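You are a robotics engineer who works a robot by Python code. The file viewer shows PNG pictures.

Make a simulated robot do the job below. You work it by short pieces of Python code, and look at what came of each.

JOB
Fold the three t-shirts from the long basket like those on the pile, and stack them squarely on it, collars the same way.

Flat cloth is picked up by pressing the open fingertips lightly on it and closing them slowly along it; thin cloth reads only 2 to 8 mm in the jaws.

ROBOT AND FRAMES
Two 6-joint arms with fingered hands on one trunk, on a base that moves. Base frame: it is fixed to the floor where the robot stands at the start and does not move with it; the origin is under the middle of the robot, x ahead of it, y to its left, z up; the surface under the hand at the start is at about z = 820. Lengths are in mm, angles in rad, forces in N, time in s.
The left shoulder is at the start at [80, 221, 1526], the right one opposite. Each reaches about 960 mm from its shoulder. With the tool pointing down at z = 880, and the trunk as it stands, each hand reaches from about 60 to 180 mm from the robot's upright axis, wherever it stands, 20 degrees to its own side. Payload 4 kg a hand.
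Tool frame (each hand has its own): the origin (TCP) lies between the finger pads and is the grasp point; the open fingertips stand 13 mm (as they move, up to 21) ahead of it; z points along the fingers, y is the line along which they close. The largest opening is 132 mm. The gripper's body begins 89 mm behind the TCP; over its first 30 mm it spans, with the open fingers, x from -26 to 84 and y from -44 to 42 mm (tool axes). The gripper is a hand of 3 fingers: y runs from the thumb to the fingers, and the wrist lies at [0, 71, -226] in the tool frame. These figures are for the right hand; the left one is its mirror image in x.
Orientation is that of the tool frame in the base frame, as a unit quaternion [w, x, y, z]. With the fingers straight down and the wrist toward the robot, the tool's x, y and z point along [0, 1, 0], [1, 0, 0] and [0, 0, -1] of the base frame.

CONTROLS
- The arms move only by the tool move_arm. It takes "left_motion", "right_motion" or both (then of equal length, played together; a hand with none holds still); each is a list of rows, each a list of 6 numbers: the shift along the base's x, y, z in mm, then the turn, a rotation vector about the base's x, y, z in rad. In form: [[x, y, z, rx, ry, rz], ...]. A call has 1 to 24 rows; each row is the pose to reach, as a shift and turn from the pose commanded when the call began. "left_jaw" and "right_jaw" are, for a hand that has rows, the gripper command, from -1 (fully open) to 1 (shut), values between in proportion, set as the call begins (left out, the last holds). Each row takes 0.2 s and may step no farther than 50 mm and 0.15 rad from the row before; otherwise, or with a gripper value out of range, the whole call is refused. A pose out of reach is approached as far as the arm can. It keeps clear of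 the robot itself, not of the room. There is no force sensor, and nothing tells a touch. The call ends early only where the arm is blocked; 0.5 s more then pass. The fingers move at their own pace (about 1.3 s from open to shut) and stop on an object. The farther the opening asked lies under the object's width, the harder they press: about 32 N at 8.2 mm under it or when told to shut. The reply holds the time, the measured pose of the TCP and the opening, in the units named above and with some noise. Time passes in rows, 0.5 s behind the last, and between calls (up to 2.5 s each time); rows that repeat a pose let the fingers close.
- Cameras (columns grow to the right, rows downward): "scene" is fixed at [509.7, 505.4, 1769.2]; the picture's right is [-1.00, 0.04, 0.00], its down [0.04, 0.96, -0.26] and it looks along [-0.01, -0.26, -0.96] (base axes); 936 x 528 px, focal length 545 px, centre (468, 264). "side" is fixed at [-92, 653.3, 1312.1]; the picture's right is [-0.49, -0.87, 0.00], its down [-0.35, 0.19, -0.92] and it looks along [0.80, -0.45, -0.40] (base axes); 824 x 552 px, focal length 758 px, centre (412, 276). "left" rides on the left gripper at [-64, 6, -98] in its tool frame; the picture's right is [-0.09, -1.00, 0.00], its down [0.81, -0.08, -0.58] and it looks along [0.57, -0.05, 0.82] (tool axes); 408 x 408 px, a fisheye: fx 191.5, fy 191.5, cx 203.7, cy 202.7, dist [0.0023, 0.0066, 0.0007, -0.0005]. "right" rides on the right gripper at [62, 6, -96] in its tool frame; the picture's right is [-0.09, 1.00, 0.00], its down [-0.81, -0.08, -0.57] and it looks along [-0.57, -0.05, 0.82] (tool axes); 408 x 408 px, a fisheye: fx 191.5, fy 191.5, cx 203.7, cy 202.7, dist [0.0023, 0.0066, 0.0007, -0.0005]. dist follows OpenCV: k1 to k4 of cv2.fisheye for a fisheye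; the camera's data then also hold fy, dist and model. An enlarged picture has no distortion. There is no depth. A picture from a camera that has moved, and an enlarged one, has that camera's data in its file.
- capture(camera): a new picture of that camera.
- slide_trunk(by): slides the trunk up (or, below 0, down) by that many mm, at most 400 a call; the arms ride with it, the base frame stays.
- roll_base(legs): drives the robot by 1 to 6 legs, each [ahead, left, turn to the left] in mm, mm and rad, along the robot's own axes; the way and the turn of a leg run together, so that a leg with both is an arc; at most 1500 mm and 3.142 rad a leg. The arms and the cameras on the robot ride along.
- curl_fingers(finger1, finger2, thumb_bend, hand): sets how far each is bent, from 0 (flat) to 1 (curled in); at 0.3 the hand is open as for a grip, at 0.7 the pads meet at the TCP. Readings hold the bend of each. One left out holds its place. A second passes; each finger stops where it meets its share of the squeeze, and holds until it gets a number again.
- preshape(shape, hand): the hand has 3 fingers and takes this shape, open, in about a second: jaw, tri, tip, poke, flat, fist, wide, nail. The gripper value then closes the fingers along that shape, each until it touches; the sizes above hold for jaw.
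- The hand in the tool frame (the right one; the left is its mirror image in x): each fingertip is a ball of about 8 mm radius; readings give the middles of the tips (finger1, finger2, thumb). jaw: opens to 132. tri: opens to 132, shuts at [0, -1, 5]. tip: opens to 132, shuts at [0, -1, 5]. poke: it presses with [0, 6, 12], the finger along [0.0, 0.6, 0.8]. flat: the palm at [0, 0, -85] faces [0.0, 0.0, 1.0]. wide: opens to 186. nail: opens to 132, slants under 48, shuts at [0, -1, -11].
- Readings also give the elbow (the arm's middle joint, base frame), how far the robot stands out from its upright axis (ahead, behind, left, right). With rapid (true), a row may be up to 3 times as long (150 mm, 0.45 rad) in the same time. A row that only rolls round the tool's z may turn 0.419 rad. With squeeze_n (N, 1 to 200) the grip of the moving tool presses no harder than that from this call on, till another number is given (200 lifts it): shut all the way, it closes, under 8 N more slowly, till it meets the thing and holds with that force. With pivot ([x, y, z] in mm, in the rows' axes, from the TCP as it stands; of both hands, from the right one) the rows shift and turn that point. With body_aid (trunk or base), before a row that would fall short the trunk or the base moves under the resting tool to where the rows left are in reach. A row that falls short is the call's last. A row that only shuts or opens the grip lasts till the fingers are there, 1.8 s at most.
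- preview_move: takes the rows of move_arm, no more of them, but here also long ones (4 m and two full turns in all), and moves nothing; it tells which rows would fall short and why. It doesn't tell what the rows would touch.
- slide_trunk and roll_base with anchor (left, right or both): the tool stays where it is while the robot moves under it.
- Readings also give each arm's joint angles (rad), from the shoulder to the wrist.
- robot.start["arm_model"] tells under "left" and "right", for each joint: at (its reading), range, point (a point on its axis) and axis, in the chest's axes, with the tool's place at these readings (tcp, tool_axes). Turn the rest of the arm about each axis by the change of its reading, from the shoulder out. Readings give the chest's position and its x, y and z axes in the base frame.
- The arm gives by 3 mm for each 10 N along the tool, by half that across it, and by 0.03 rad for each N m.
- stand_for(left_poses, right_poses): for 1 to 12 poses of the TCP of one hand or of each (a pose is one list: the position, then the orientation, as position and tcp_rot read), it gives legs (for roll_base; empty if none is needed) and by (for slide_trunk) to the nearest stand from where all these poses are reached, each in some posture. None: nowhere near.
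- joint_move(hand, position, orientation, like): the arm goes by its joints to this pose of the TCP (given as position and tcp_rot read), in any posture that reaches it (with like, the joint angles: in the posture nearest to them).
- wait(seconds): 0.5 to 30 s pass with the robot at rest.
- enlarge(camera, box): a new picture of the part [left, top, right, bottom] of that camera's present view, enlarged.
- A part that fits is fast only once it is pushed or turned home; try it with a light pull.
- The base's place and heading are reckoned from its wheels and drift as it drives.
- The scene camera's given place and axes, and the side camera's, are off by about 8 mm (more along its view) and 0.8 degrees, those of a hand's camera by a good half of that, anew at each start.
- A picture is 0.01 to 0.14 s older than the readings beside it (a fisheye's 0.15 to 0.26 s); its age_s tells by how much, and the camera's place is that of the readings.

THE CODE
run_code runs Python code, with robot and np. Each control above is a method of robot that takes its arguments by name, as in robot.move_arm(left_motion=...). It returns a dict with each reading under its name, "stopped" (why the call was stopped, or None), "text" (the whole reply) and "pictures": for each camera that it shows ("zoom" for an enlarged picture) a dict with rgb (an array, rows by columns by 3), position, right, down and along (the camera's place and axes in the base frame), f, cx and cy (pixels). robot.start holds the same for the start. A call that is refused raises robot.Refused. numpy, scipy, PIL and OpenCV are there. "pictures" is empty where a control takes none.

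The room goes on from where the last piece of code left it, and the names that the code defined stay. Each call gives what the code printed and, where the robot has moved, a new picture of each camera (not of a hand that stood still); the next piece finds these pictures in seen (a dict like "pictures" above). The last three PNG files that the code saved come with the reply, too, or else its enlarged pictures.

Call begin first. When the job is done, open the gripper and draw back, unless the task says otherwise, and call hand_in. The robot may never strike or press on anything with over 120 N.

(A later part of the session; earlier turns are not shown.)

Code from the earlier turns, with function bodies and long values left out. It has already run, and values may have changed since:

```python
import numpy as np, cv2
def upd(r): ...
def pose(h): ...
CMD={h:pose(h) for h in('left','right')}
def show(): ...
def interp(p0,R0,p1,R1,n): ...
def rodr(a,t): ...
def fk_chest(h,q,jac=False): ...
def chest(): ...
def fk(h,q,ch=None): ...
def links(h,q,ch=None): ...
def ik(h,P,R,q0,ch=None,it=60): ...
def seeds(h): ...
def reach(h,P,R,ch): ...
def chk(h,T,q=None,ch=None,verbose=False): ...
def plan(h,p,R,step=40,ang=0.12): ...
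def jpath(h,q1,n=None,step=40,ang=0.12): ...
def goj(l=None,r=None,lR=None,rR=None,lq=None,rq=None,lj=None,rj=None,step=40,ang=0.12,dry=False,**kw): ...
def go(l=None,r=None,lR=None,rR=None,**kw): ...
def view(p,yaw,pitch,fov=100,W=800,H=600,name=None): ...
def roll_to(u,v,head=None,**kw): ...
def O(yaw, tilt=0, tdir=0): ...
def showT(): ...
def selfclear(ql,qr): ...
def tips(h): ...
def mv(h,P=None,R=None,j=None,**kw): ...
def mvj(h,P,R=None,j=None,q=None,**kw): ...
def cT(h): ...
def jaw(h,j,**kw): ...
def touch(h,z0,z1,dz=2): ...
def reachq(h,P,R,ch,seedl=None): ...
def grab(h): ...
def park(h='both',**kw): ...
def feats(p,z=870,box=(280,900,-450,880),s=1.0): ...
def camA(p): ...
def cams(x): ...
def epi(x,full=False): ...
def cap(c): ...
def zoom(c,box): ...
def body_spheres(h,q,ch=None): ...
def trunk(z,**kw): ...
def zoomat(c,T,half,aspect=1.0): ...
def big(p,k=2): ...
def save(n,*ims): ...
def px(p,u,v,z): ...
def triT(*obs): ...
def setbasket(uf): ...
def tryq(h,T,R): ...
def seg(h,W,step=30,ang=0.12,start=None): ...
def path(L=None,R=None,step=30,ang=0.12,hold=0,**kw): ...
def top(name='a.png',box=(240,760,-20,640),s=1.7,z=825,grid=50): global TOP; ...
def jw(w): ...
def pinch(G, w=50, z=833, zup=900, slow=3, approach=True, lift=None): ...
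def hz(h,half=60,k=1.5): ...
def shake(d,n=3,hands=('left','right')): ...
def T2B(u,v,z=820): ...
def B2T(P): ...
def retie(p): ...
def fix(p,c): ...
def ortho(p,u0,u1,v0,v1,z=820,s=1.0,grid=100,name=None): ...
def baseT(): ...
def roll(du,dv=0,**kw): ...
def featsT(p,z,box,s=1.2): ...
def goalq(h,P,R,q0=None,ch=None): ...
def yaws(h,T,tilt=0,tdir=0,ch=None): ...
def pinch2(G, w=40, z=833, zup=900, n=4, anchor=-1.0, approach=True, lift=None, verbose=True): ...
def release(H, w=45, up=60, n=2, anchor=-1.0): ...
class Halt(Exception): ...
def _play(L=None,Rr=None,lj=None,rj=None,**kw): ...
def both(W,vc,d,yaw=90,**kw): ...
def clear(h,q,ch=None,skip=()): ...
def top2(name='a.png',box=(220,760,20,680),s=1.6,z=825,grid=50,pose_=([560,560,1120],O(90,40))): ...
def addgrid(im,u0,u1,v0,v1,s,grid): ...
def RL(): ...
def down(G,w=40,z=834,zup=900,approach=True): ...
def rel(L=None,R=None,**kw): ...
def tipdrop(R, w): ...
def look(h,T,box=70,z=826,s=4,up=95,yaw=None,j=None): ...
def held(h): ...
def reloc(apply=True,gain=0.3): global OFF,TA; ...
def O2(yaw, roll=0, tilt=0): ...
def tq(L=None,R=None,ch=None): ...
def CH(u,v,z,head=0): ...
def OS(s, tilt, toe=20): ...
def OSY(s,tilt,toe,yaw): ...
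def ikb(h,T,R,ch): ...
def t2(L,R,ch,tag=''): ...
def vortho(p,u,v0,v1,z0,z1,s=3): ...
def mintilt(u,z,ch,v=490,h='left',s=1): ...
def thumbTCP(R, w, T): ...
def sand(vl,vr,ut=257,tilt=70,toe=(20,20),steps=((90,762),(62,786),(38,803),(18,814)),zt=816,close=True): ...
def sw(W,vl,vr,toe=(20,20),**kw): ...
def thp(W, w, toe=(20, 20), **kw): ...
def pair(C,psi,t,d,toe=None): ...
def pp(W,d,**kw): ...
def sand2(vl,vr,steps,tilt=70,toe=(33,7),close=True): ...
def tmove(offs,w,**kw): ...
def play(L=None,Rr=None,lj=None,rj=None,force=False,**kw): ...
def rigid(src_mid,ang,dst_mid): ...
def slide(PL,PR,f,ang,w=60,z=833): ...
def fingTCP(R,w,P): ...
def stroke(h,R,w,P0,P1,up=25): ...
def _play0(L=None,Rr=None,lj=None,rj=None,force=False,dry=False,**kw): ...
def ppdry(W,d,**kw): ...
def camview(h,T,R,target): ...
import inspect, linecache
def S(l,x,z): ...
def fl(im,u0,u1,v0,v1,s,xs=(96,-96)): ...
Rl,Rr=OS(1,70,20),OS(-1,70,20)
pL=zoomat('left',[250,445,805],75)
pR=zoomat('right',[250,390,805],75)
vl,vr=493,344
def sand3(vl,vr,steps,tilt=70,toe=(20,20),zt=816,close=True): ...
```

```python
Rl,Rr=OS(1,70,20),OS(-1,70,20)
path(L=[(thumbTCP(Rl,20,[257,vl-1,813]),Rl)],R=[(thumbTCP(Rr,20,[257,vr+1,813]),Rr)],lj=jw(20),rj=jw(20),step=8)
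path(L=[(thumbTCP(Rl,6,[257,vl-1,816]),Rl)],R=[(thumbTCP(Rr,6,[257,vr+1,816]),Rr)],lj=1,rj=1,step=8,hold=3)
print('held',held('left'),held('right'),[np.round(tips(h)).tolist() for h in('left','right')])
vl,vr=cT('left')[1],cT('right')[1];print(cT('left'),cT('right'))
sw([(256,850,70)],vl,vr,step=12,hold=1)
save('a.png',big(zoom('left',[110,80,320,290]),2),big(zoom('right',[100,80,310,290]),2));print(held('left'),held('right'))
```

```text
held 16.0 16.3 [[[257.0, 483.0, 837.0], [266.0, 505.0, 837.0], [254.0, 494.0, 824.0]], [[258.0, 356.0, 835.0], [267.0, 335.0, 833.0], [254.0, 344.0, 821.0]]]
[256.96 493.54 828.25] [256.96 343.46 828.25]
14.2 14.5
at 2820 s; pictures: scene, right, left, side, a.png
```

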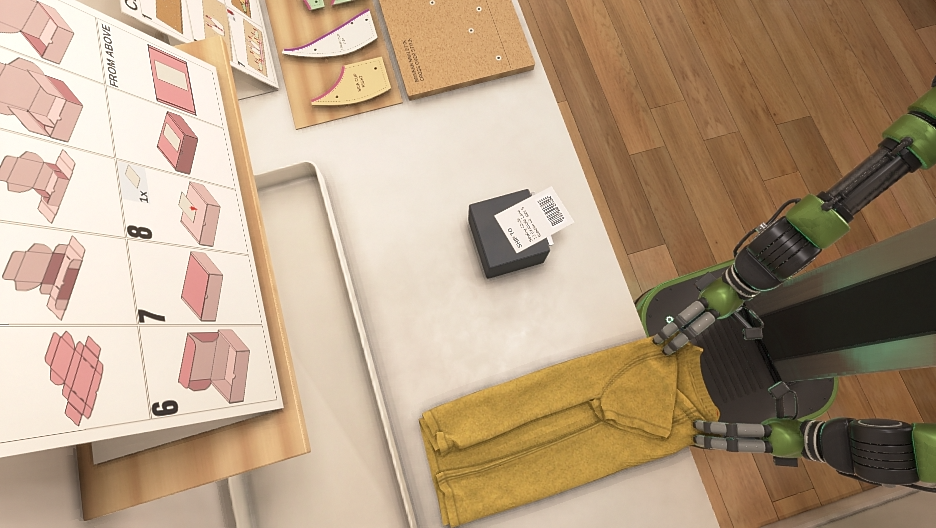

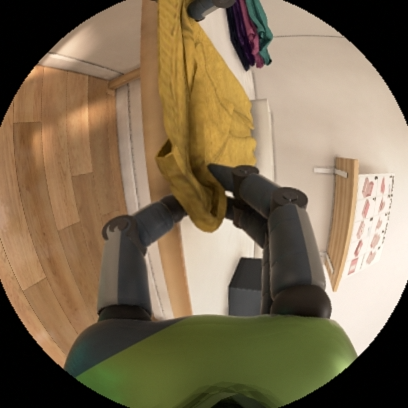

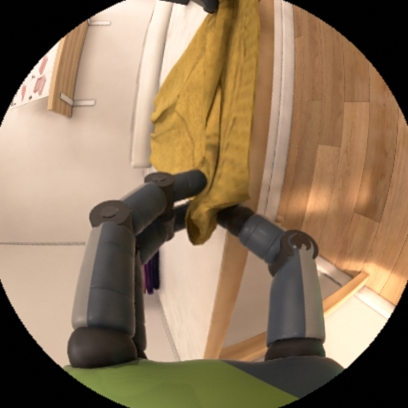

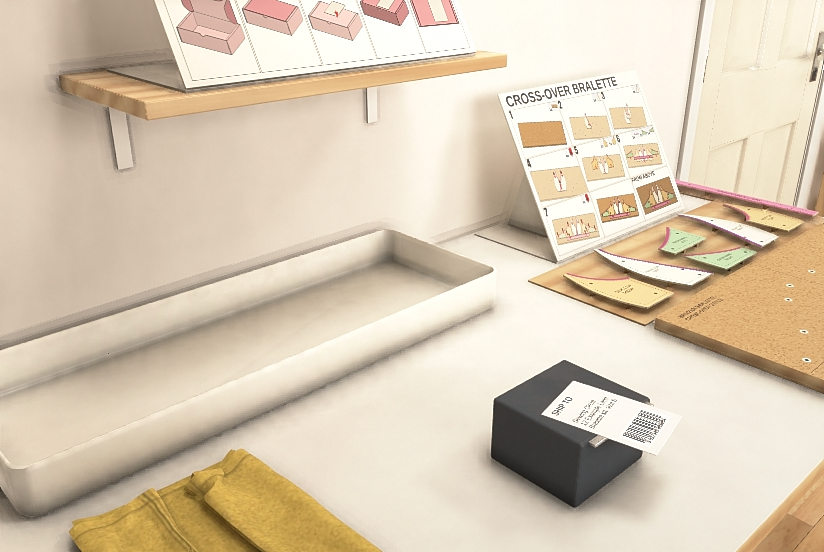

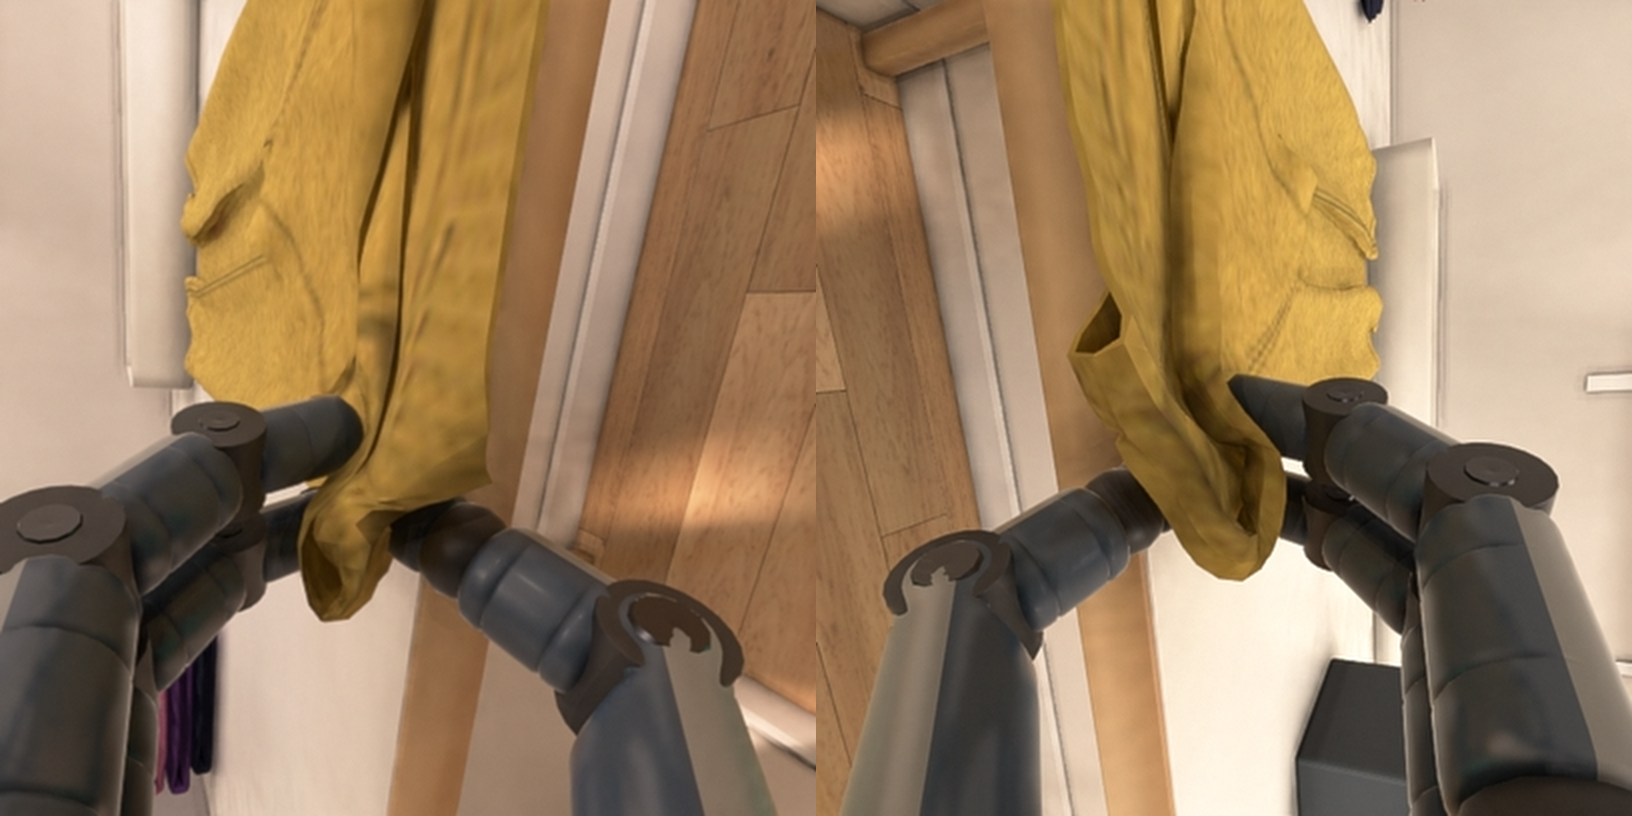

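```python
sw([(275,920,58),(305,1035,45),(290,1048,45),(365,1042,40),(410,1015,36)],vl,vr,step=20,ang=0.08,hold=1)
print(held('left'),held('right'))
roll(250,anchor='both');showT();print(held('left'),held('right'))
bx=(300,640,270,560)
a=top(None,box=bx,s=1.8,z=826,grid=20)
b=ortho(zoomat('left',[460,418,826],90),*bx,z=826,s=1.8,grid=20)
c=ortho(zoomat('right',[460,418,826],90),*bx,z=826,s=1.8,grid=20);save('a.png',a,b,c)
```

```text
15.2 12.5
left T [408.6, 495.8, 1013.6] w 11.0 j [-0.36, -0.49, 0.0, 2.16, 0.28, -1.68, 0.16]
right T [410.1, 346.8, 1014.7] w 11.3 j [-0.34, -0.5, 0.0, 2.17, 0.29, -1.66, 0.17]
baseT [ 73.4 417. ] 0.208 chestz 1578.0 t 2829.8
15.2 12.5
at 2830 s; pictures: scene, right, left, side, a.png
```

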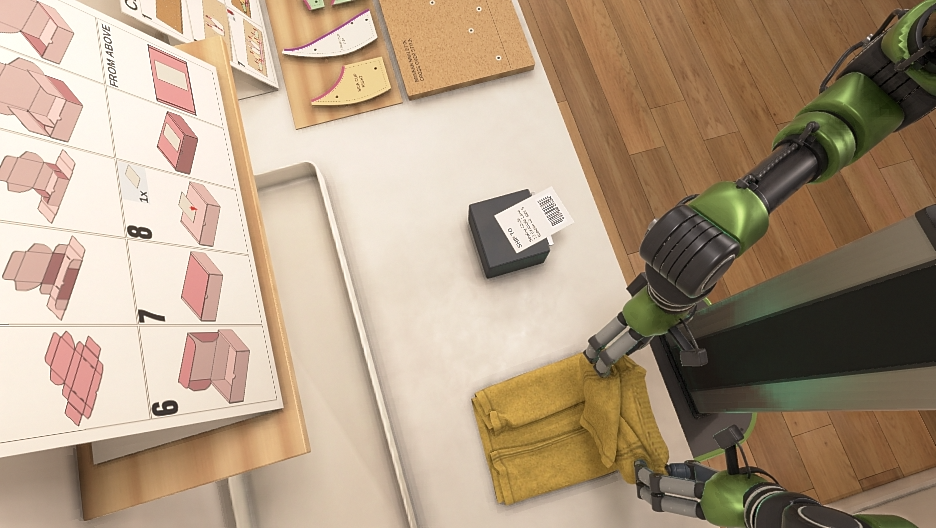

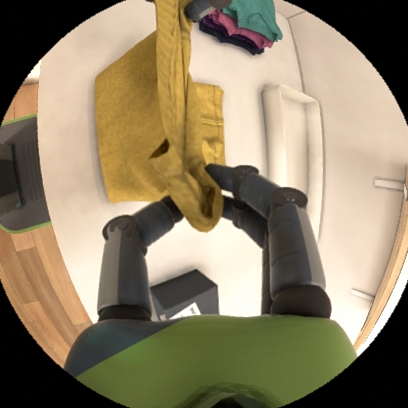

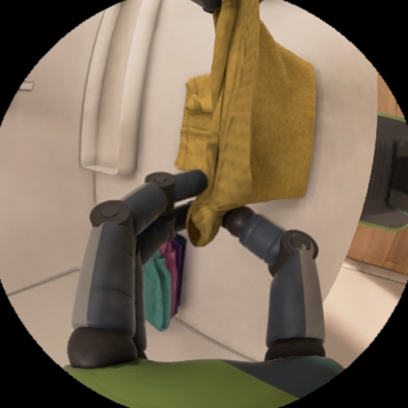

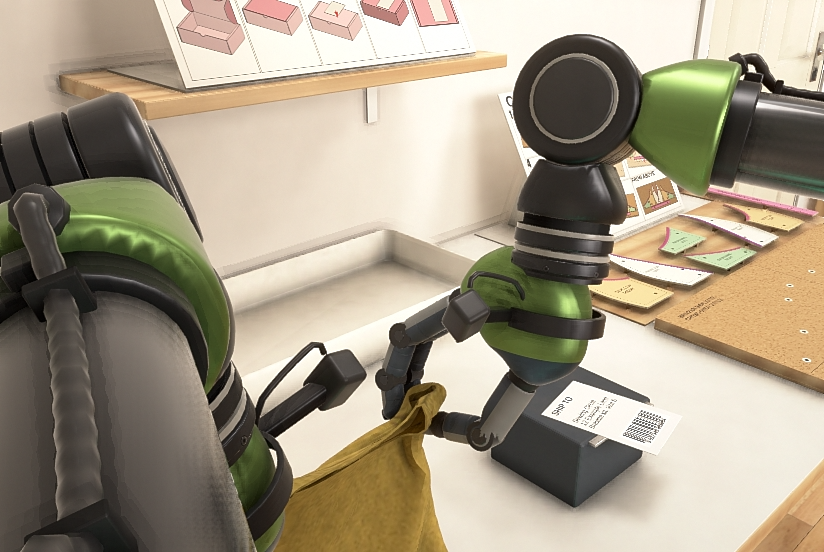

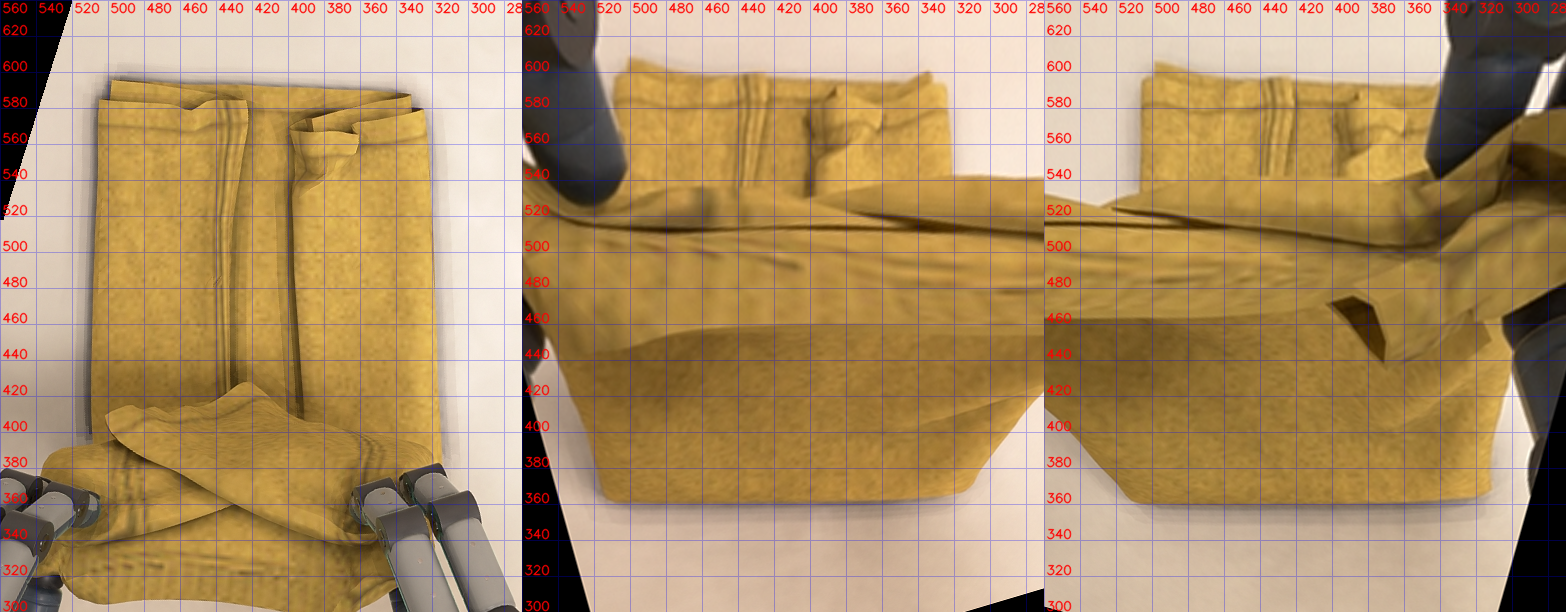

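```python
vl,vr=489.,339.5
sw([(478,965,25),(520,918,12),(544,886,-2),(550,865,-10)],vl,vr,step=15,ang=0.07,hold=2)
print(held('left'),held('right'));showT();print(np.round(tips('left')),np.round(tips('right')))
bx=(320,660,270,560)
a=top(None,box=bx,s=1.8,z=840,grid=20)
save('a.png',a,big(cap('left'),1.5),big(cap('right'),1.5))
```

```text
Traceback (most recent call last):
  File "code110", line 2, in sw
    return path(L=[([u,vl,z],OS(1,t,toe[0])) for u,z,t in W],R=[([u,vr,z],OS(-1,t,toe[1])) for u,z,t in W],**kw)
  File "code34", line 15, in path
    return play(T.get('left'),T.get('right'),**kw)
  File "code137", line 13, in play
    return _play0(L,Rr,lj,rj,force=force,**kw)
  File "code217", line 14, in _play0
    if e>0.02 and not force: raise Exception(f'{h} row {i}/{n} infeasible e={e:.3f} q={np.round(q,2)}')
                             ^^^^^^^^^^^^^^^^^^^^^^^^^^^^^^^^^^^^^^^^^^^^^^^^^^^^^^^^^^^^^^^^^^^^^^^^^^
Exception: left row 16/19 infeasible e=0.035 q=[-0.16  0.77  0.    0.03  0.37 -1.65 -0.1 ]
at 2830 s; pictures: none, as the robot has not moved
```

```python
sw([(440,995,33)],492,343,step=15,ang=0.07)
roll(28,-2,anchor='both')
sw([(480,965,25),(520,918,12),(544,886,-2),(550,865,-10)],vl,vr,step=15,ang=0.07,hold=2)
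print(held('left'),held('right'));showT();print(np.round(tips('left')),np.round(tips('right')))
bx=(320,660,270,560)
a=top(None,box=bx,s=1.8,z=840,grid=20)
save('a.png',a,big(cap('left'),1.5),big(cap('right'),1.5))
```

```text
13.2 12.5
left T [551.0, 490.3, 864.5] w 10.7 j [-0.17, 0.44, 0.0, 0.64, 0.41, -1.92, 0.02]
right T [550.7, 339.3, 864.9] w 11.3 j [-0.12, 0.4, 0.0, 0.72, 0.41, -1.96, 0.02]
baseT [105.1 414.1] 0.216 chestz 1577.3 t 2837.7
[[559. 479. 865.]
 [557. 501. 858.]
 [546. 491. 867.]] [[558. 351. 866.]
 [557. 328. 858.]
 [545. 339. 866.]]
at 2838 s; pictures: scene, right, left, side, a.png
```

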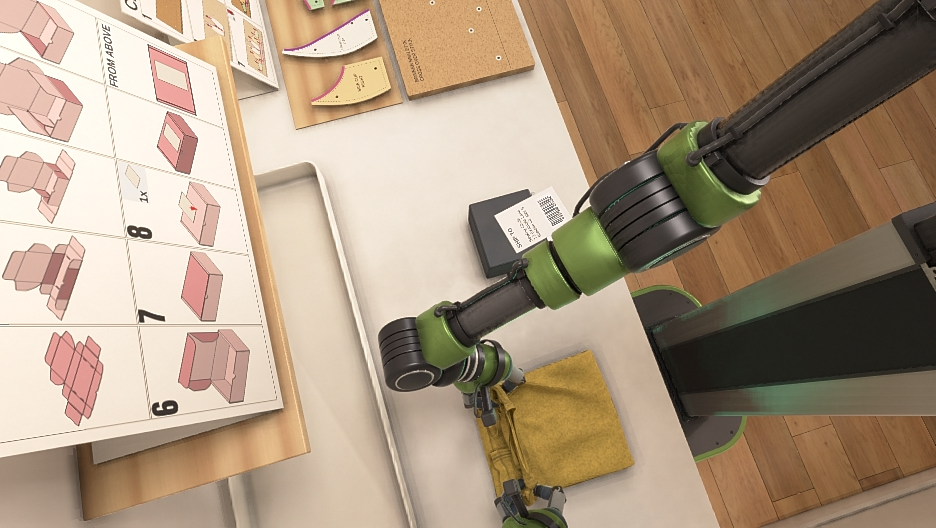

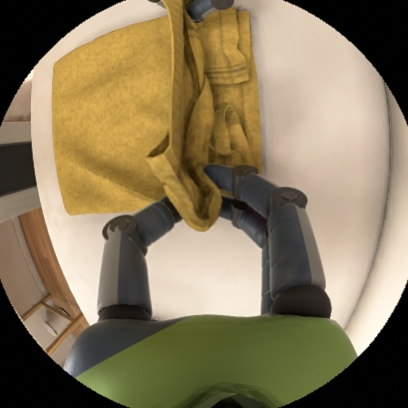

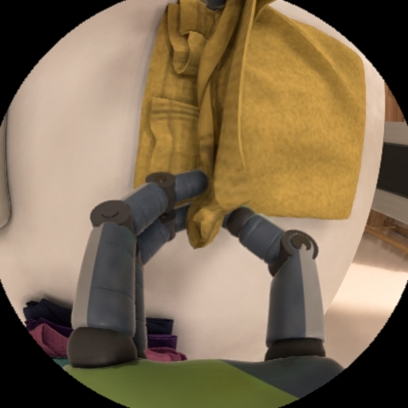

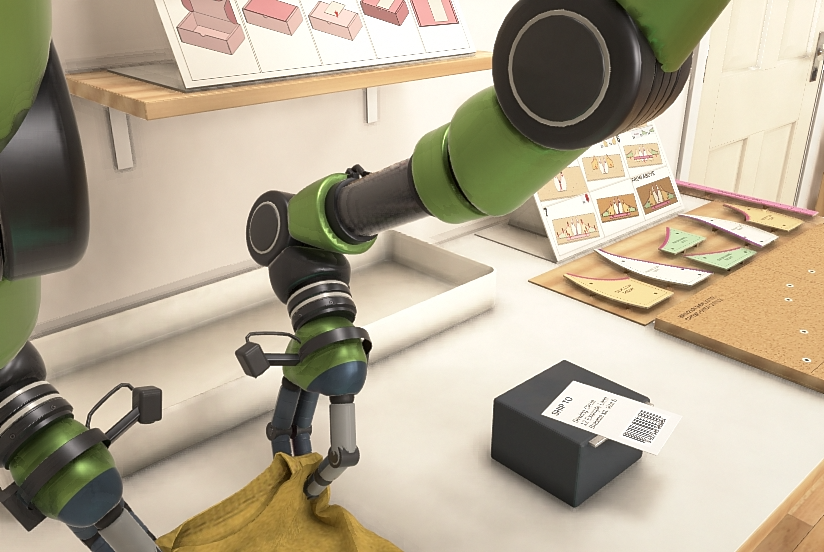

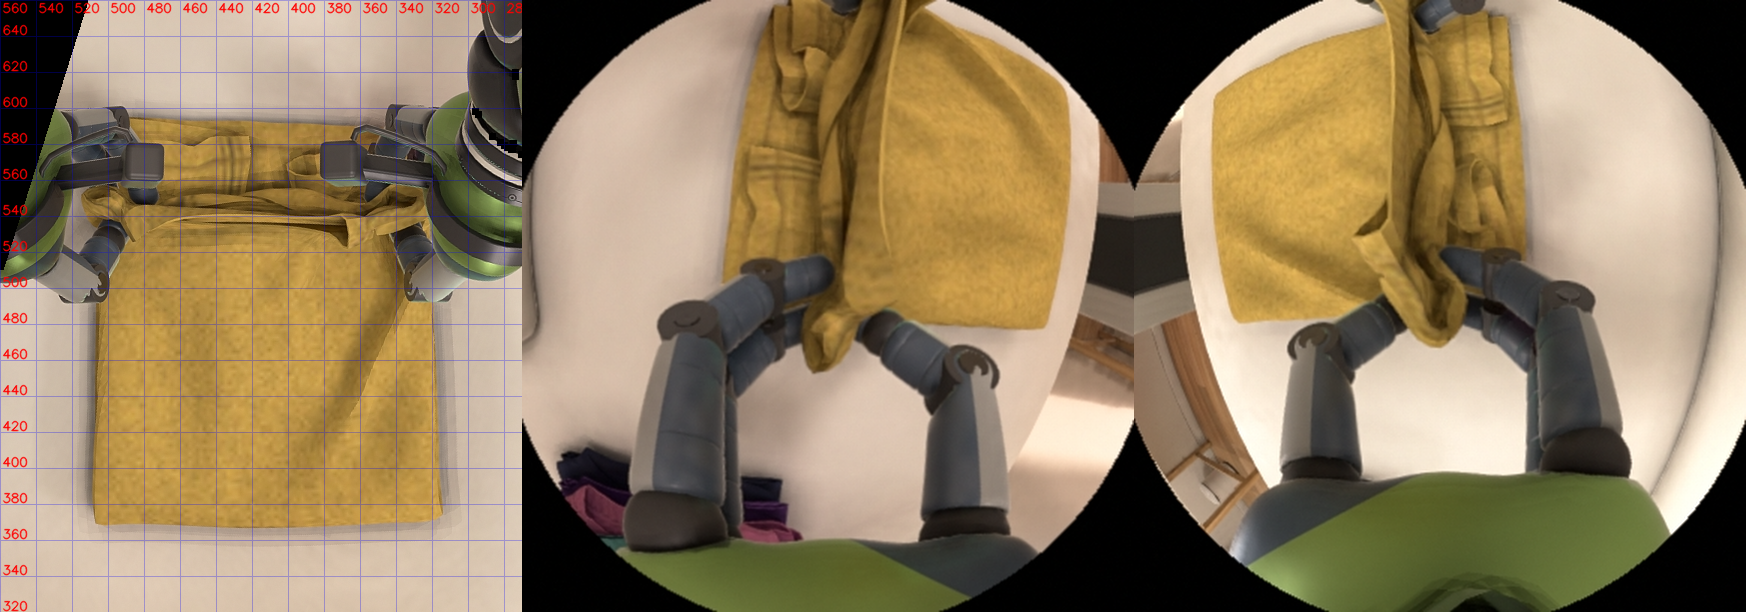

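```python
thp([(545,490,339,864,-6)],20,hold=1)
thp([(545,490,339,865,-2)],40,hold=1)
thp([(574,486,343,863,4),(609,482,347,861,14)],40,step=10,ang=0.07)
thp([(617,490,339,930,20)],40,step=25)
rel([-30,110,80],[-30,-110,80],step=40)
park('right'); mvj('left',[560,660,1040],O(80,25))
a=top(None,box=bx,s=2.4,z=842,grid=20)
save('a.png',a,zoomat('scene',[480,415,840],78)['rgb'][:,150:790]);showT()
```

```text
Traceback (most recent call last):
  File "code65", line 19, in rel
    return path(f('left',L),f('right',R),**kw)
  File "code34", line 15, in path
    return play(T.get('left'),T.get('right'),**kw)
  File "code137", line 13, in play
    return _play0(L,Rr,lj,rj,force=force,**kw)
  File "code217", line 14, in _play0
    if e>0.02 and not force: raise Exception(f'{h} row {i}/{n} infeasible e={e:.3f} q={np.round(q,2)}')
                             ^^^^^^^^^^^^^^^^^^^^^^^^^^^^^^^^^^^^^^^^^^^^^^^^^^^^^^^^^^^^^^^^^^^^^^^^^^
Exception: left row 2/4 infeasible e=0.110 q=[ 0.01  0.14  0.    1.58  0.29 -2.01 -0.11]
at 2844 s; pictures: scene, right, left, side
```

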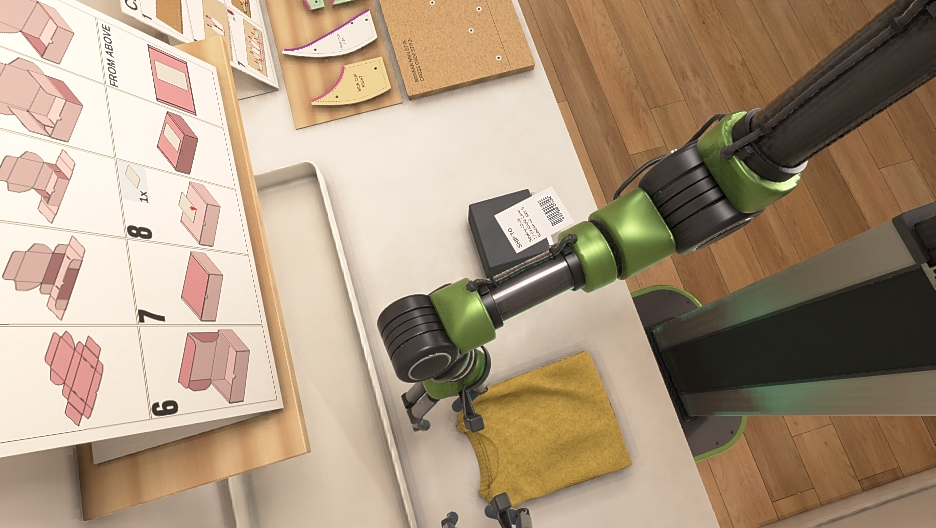

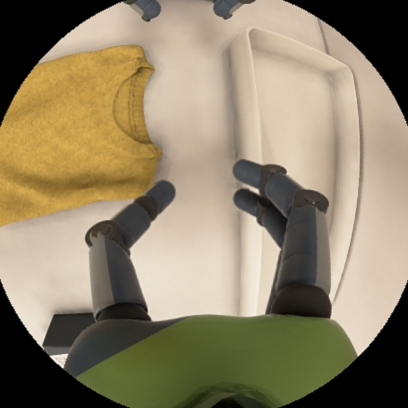

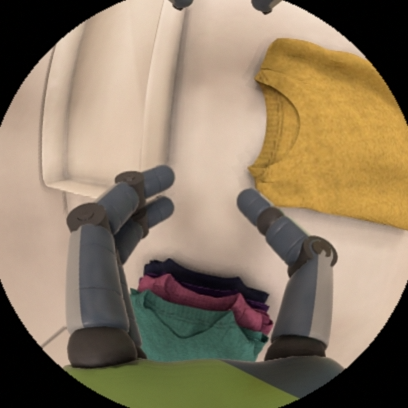

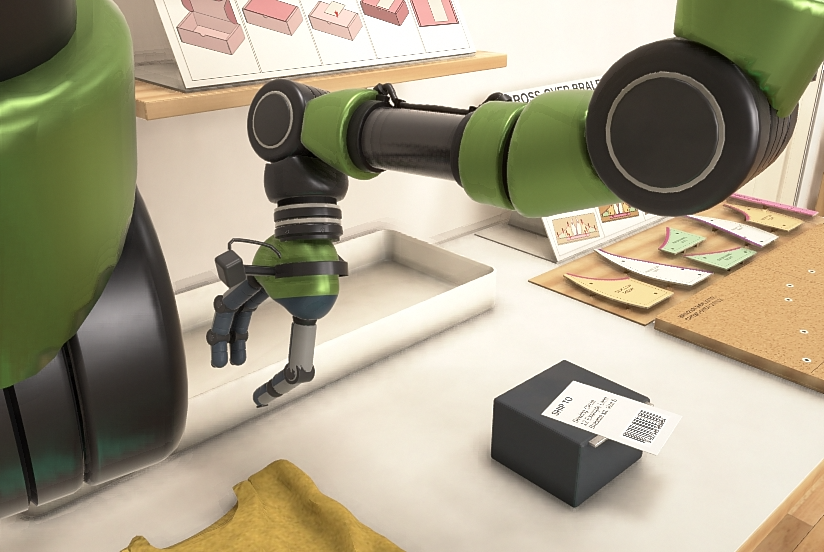

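```python
park()
a=top(None,box=bx,s=2.4,z=842,grid=20)
save('a.png',a,zoomat('scene',[480,415,840],78)['rgb'][:,150:790]);showT()
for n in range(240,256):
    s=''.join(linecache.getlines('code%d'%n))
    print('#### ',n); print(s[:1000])
```

```text
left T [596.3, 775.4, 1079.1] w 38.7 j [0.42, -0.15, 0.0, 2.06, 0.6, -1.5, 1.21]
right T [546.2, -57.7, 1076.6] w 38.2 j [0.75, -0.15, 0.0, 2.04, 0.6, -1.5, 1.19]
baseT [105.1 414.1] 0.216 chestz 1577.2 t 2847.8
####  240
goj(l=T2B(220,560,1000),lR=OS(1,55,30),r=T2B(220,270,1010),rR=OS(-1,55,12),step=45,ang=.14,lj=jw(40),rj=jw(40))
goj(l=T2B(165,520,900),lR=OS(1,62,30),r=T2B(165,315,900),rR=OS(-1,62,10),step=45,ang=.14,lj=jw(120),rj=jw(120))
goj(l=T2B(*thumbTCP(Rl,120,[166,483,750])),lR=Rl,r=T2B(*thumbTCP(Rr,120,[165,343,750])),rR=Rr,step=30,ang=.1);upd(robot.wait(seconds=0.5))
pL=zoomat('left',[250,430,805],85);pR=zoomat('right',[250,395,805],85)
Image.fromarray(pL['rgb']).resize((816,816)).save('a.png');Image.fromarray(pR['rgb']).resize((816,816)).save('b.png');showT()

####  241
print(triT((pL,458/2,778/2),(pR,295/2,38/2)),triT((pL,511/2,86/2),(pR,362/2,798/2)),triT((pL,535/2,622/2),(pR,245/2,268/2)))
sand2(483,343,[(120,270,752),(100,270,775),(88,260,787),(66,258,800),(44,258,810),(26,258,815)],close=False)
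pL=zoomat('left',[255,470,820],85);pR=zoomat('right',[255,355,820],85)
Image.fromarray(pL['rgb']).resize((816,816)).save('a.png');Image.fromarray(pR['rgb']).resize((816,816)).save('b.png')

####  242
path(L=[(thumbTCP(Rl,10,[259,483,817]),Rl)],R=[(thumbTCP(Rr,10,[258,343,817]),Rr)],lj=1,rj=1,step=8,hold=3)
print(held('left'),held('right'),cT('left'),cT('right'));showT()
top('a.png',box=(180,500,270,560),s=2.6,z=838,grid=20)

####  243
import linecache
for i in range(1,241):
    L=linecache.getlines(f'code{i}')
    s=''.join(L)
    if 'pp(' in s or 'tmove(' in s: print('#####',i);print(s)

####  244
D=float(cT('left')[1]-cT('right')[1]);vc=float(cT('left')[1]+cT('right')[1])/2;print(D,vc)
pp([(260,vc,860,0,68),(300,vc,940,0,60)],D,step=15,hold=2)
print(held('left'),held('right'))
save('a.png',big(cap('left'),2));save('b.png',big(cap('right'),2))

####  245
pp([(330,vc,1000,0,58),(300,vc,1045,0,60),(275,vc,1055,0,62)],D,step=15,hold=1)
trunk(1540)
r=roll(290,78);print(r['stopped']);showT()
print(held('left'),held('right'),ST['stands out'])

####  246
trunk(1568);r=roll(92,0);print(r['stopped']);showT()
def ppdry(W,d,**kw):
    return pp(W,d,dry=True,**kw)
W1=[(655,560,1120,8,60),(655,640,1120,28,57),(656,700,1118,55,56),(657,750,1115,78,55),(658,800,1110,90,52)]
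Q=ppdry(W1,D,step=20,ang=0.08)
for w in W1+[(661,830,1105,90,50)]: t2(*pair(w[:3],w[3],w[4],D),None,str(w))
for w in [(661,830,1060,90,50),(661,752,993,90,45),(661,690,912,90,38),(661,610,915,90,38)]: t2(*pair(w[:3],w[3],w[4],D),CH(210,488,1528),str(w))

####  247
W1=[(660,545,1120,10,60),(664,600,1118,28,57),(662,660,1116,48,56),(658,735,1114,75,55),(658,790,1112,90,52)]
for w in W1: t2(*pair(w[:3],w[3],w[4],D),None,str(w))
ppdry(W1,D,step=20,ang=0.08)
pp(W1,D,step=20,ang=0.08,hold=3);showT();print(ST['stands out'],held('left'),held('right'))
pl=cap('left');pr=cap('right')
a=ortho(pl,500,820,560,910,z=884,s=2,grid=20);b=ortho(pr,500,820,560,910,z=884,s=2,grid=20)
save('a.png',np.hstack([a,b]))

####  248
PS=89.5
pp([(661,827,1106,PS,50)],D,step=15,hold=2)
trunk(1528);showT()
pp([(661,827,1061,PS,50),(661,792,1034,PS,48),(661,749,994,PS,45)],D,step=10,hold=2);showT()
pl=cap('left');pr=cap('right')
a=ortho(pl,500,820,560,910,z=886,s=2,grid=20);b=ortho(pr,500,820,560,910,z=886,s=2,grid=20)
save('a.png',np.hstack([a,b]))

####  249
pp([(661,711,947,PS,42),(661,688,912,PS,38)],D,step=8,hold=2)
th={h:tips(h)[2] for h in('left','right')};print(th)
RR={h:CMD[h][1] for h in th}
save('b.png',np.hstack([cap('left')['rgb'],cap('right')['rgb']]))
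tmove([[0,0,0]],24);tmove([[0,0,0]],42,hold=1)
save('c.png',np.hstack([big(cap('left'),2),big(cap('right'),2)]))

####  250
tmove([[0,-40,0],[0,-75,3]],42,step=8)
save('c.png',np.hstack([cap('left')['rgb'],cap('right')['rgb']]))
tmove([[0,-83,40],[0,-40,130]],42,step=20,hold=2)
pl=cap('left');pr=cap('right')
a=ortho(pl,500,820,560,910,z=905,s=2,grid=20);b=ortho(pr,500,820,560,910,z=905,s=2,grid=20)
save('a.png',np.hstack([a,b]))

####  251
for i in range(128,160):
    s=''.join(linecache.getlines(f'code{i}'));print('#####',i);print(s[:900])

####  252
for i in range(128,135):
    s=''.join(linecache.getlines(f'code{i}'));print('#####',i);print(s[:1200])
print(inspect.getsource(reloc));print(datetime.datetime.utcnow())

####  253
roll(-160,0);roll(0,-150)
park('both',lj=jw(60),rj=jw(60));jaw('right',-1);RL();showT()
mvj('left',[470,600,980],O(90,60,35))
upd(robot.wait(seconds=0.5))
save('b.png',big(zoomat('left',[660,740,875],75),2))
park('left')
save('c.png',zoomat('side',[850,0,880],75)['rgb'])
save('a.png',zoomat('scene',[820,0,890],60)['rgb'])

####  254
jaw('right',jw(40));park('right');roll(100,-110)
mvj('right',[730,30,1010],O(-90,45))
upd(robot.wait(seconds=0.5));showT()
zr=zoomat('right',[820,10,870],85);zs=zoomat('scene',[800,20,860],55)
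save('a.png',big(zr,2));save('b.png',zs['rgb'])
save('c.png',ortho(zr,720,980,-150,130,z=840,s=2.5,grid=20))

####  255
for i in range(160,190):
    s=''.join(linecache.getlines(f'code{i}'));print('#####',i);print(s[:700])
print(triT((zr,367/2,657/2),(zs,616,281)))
at 2848 s; pictures: scene, right, left, side, a.png
```

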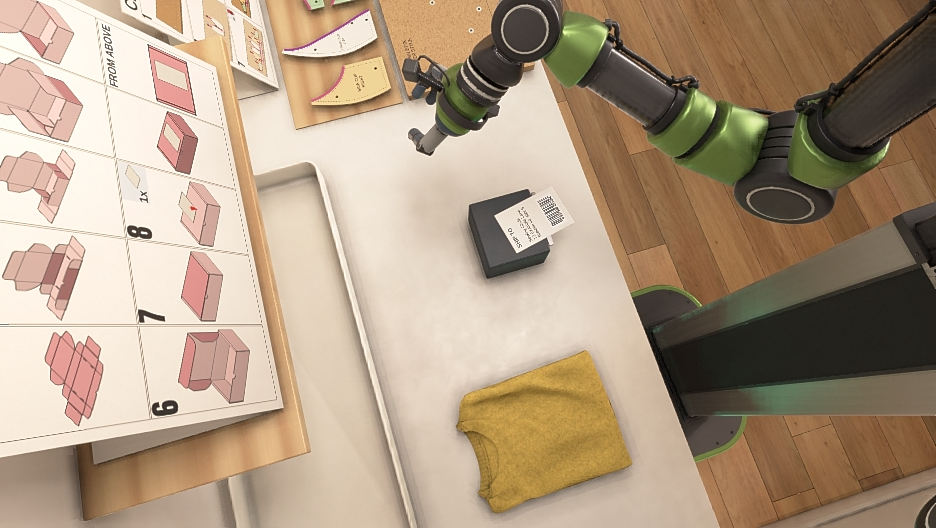

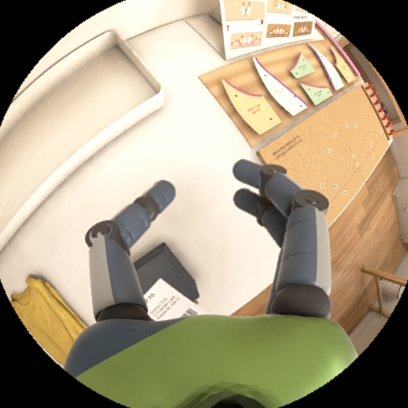

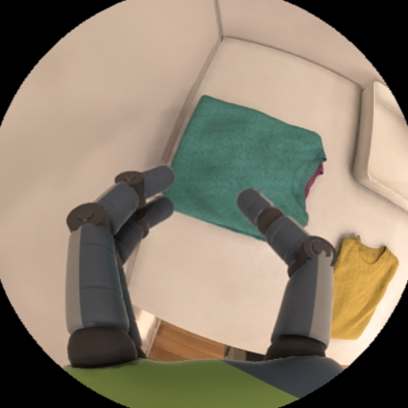

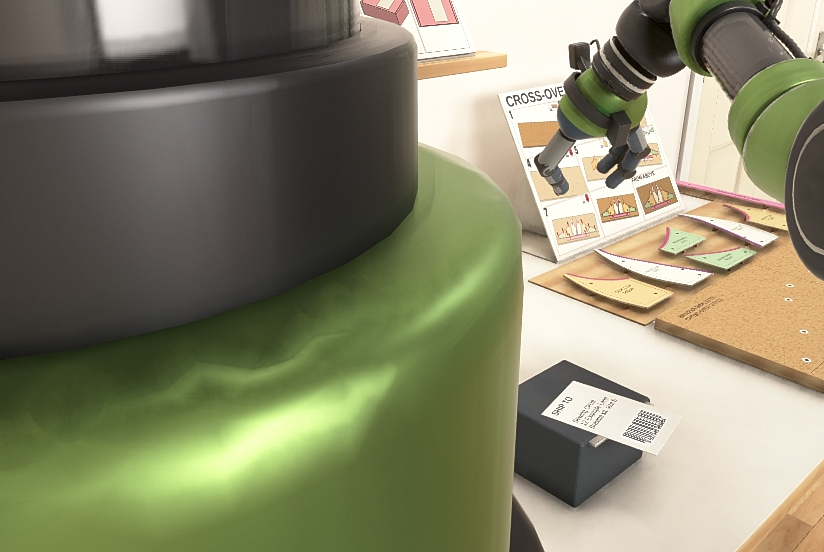

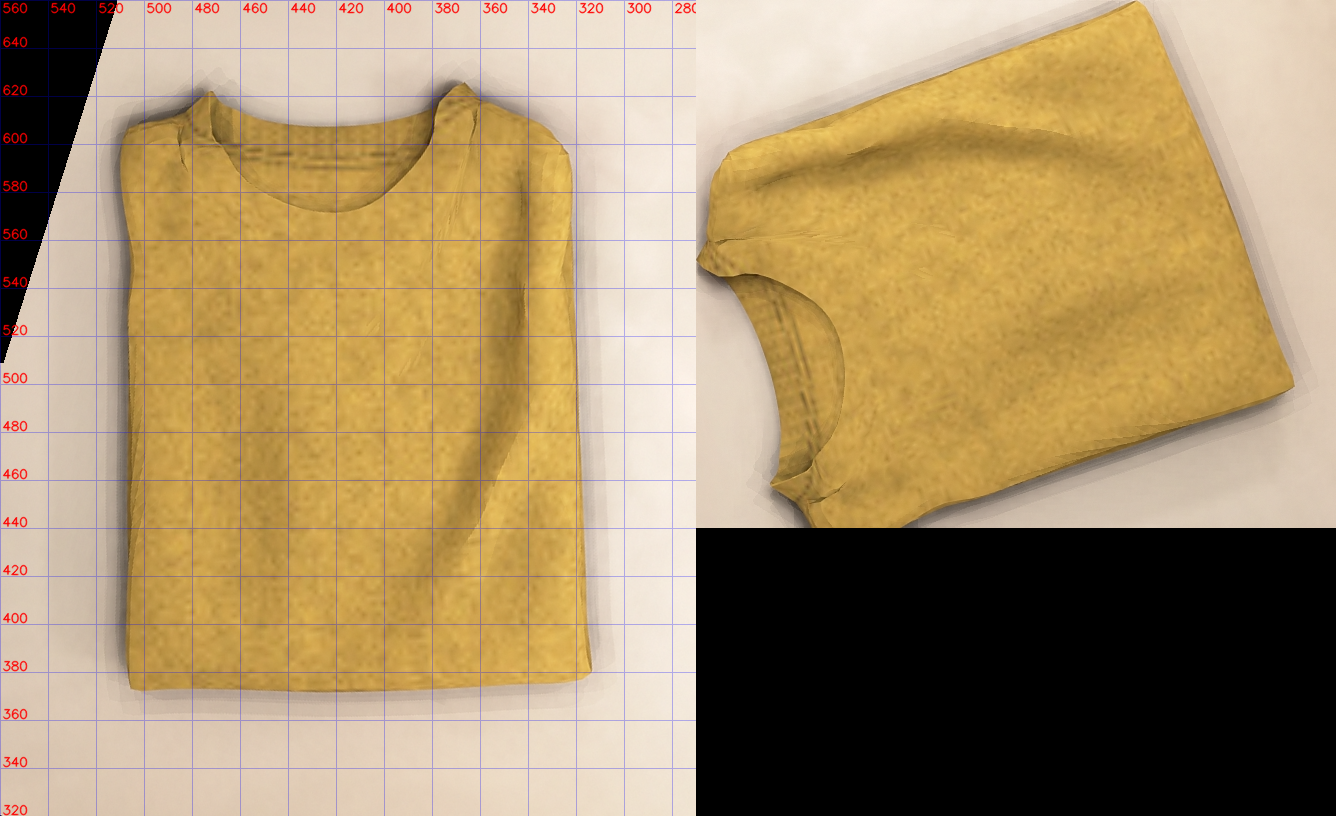

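```python
trunk(1530)
mvj('left',[640,520,990],O(90,55,75),j=jw(100));upd(robot.wait(seconds=.5));showT()
p1=zoomat('left',[670,690,890],85)
mvj('left',[690,660,1030],O(90,25,0));upd(robot.wait(seconds=.5))
p2=zoomat('left',[670,720,900],110)
save('a.png',big(p1,2),ortho(p2,540,800,590,890,z=905,s=3,grid=20))
```

```text
left T [639.2, 517.1, 988.3] w 100.0 j [-0.58, 0.26, 0.0, 1.42, -0.31, -1.59, 2.04]
right T [546.8, -58.8, 1028.7] w 38.2 j [0.76, -0.15, 0.0, 2.04, 0.61, -1.5, 1.19]
baseT [105.1 414.1] 0.216 chestz 1530.3 t 2851.9
at 2855 s; pictures: scene, right, left, side, a.png
```

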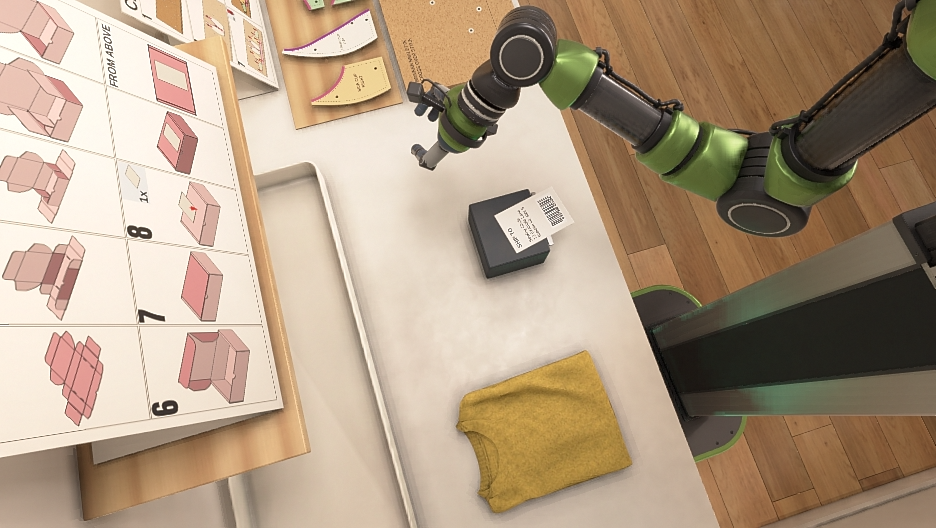

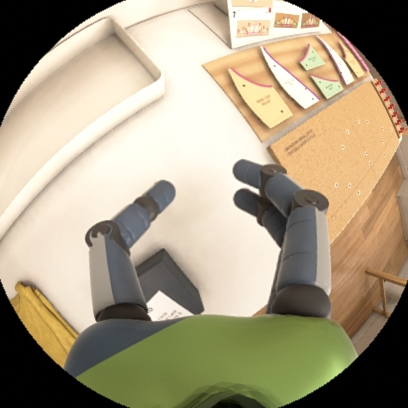

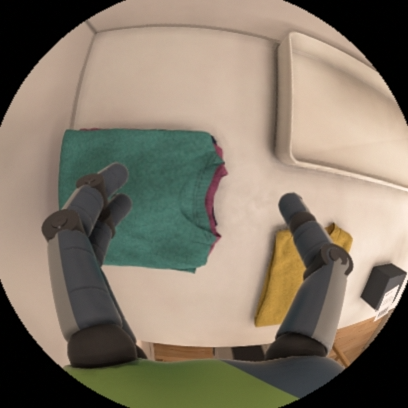

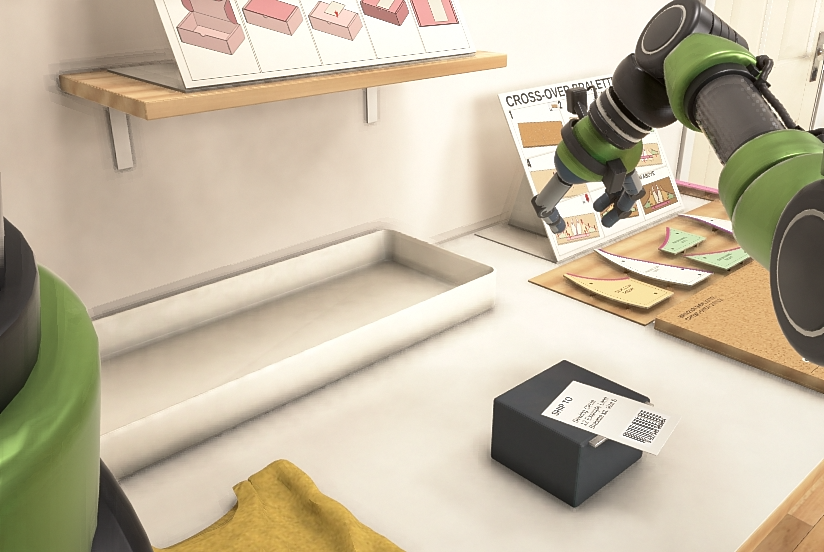

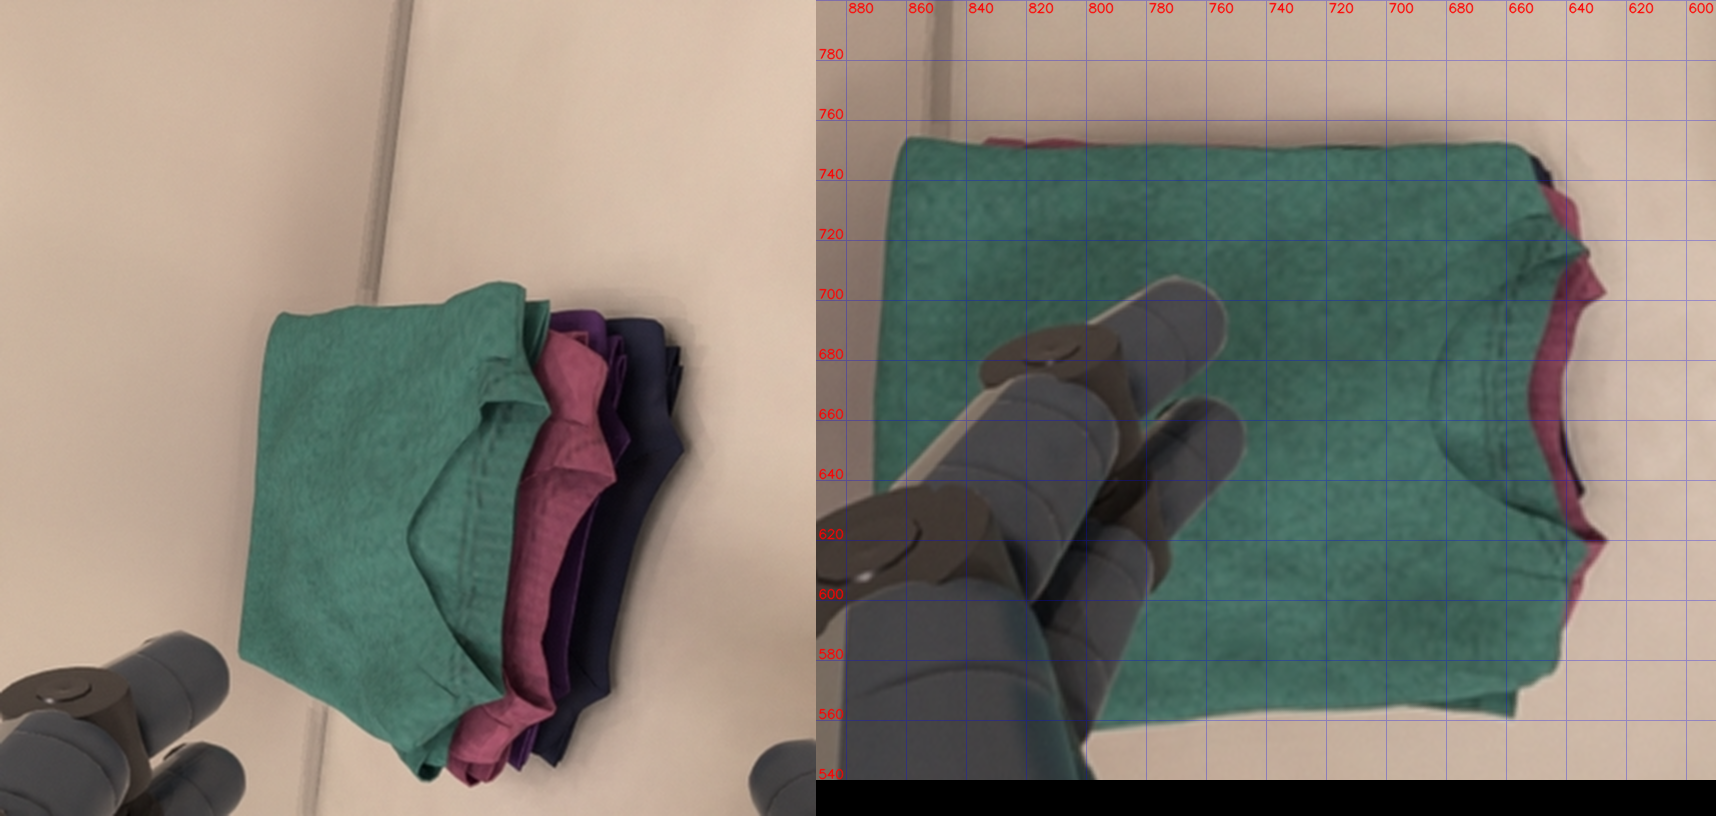

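```python
mvj('left',[600,620,1040],O(80,25),j=jw(116))
roll(-110,0);trunk(1540);showT()
mvj('left',[490,435,950],O(0,28),j=jw(116),step=45,ang=.14)
mvj('left',[489,413,905],O(-90,8),step=45,ang=.14)
down({'left':(489,413,O(-90,0))},w=116,z=842,approach=False)
path(L=[([476,413,842],O(-45,0)),([470,413,842],O(0,0)),([466,413,842],O(45,0)),([462,413,842],O(90,0))],step=10,ang=0.07,hold=2)
showT()
top('a.png',box=(280,620,270,560),s=2.6,z=842,grid=20)
```

```text
left T [486.3, 619.1, 1048.3] w 116.5 j [0.14, -0.08, 0.0, 2.05, 0.74, -1.75, 1.3]
right T [434.7, -59.7, 1038.2] w 38.2 j [0.76, -0.15, 0.0, 2.05, 0.61, -1.5, 1.19]
baseT [ -7.7 416.8] 0.217 chestz 1539.3 t 2859.2
left down [489.5 413.4 841.6] tipz [828.7 829.1 829.5]
left T [463.7, 413.3, 843.2] w 105.0 j [-0.39, 0.15, 0.0, 1.22, 0.7, -1.18, 1.73]
right T [436.2, -60.2, 1038.5] w 38.2 j [0.76, -0.15, 0.0, 2.05, 0.61, -1.5, 1.19]
baseT [ -7.7 416.8] 0.217 chestz 1539.4 t 2879.2
at 2879 s; pictures: scene, right, left, side, a.png
```

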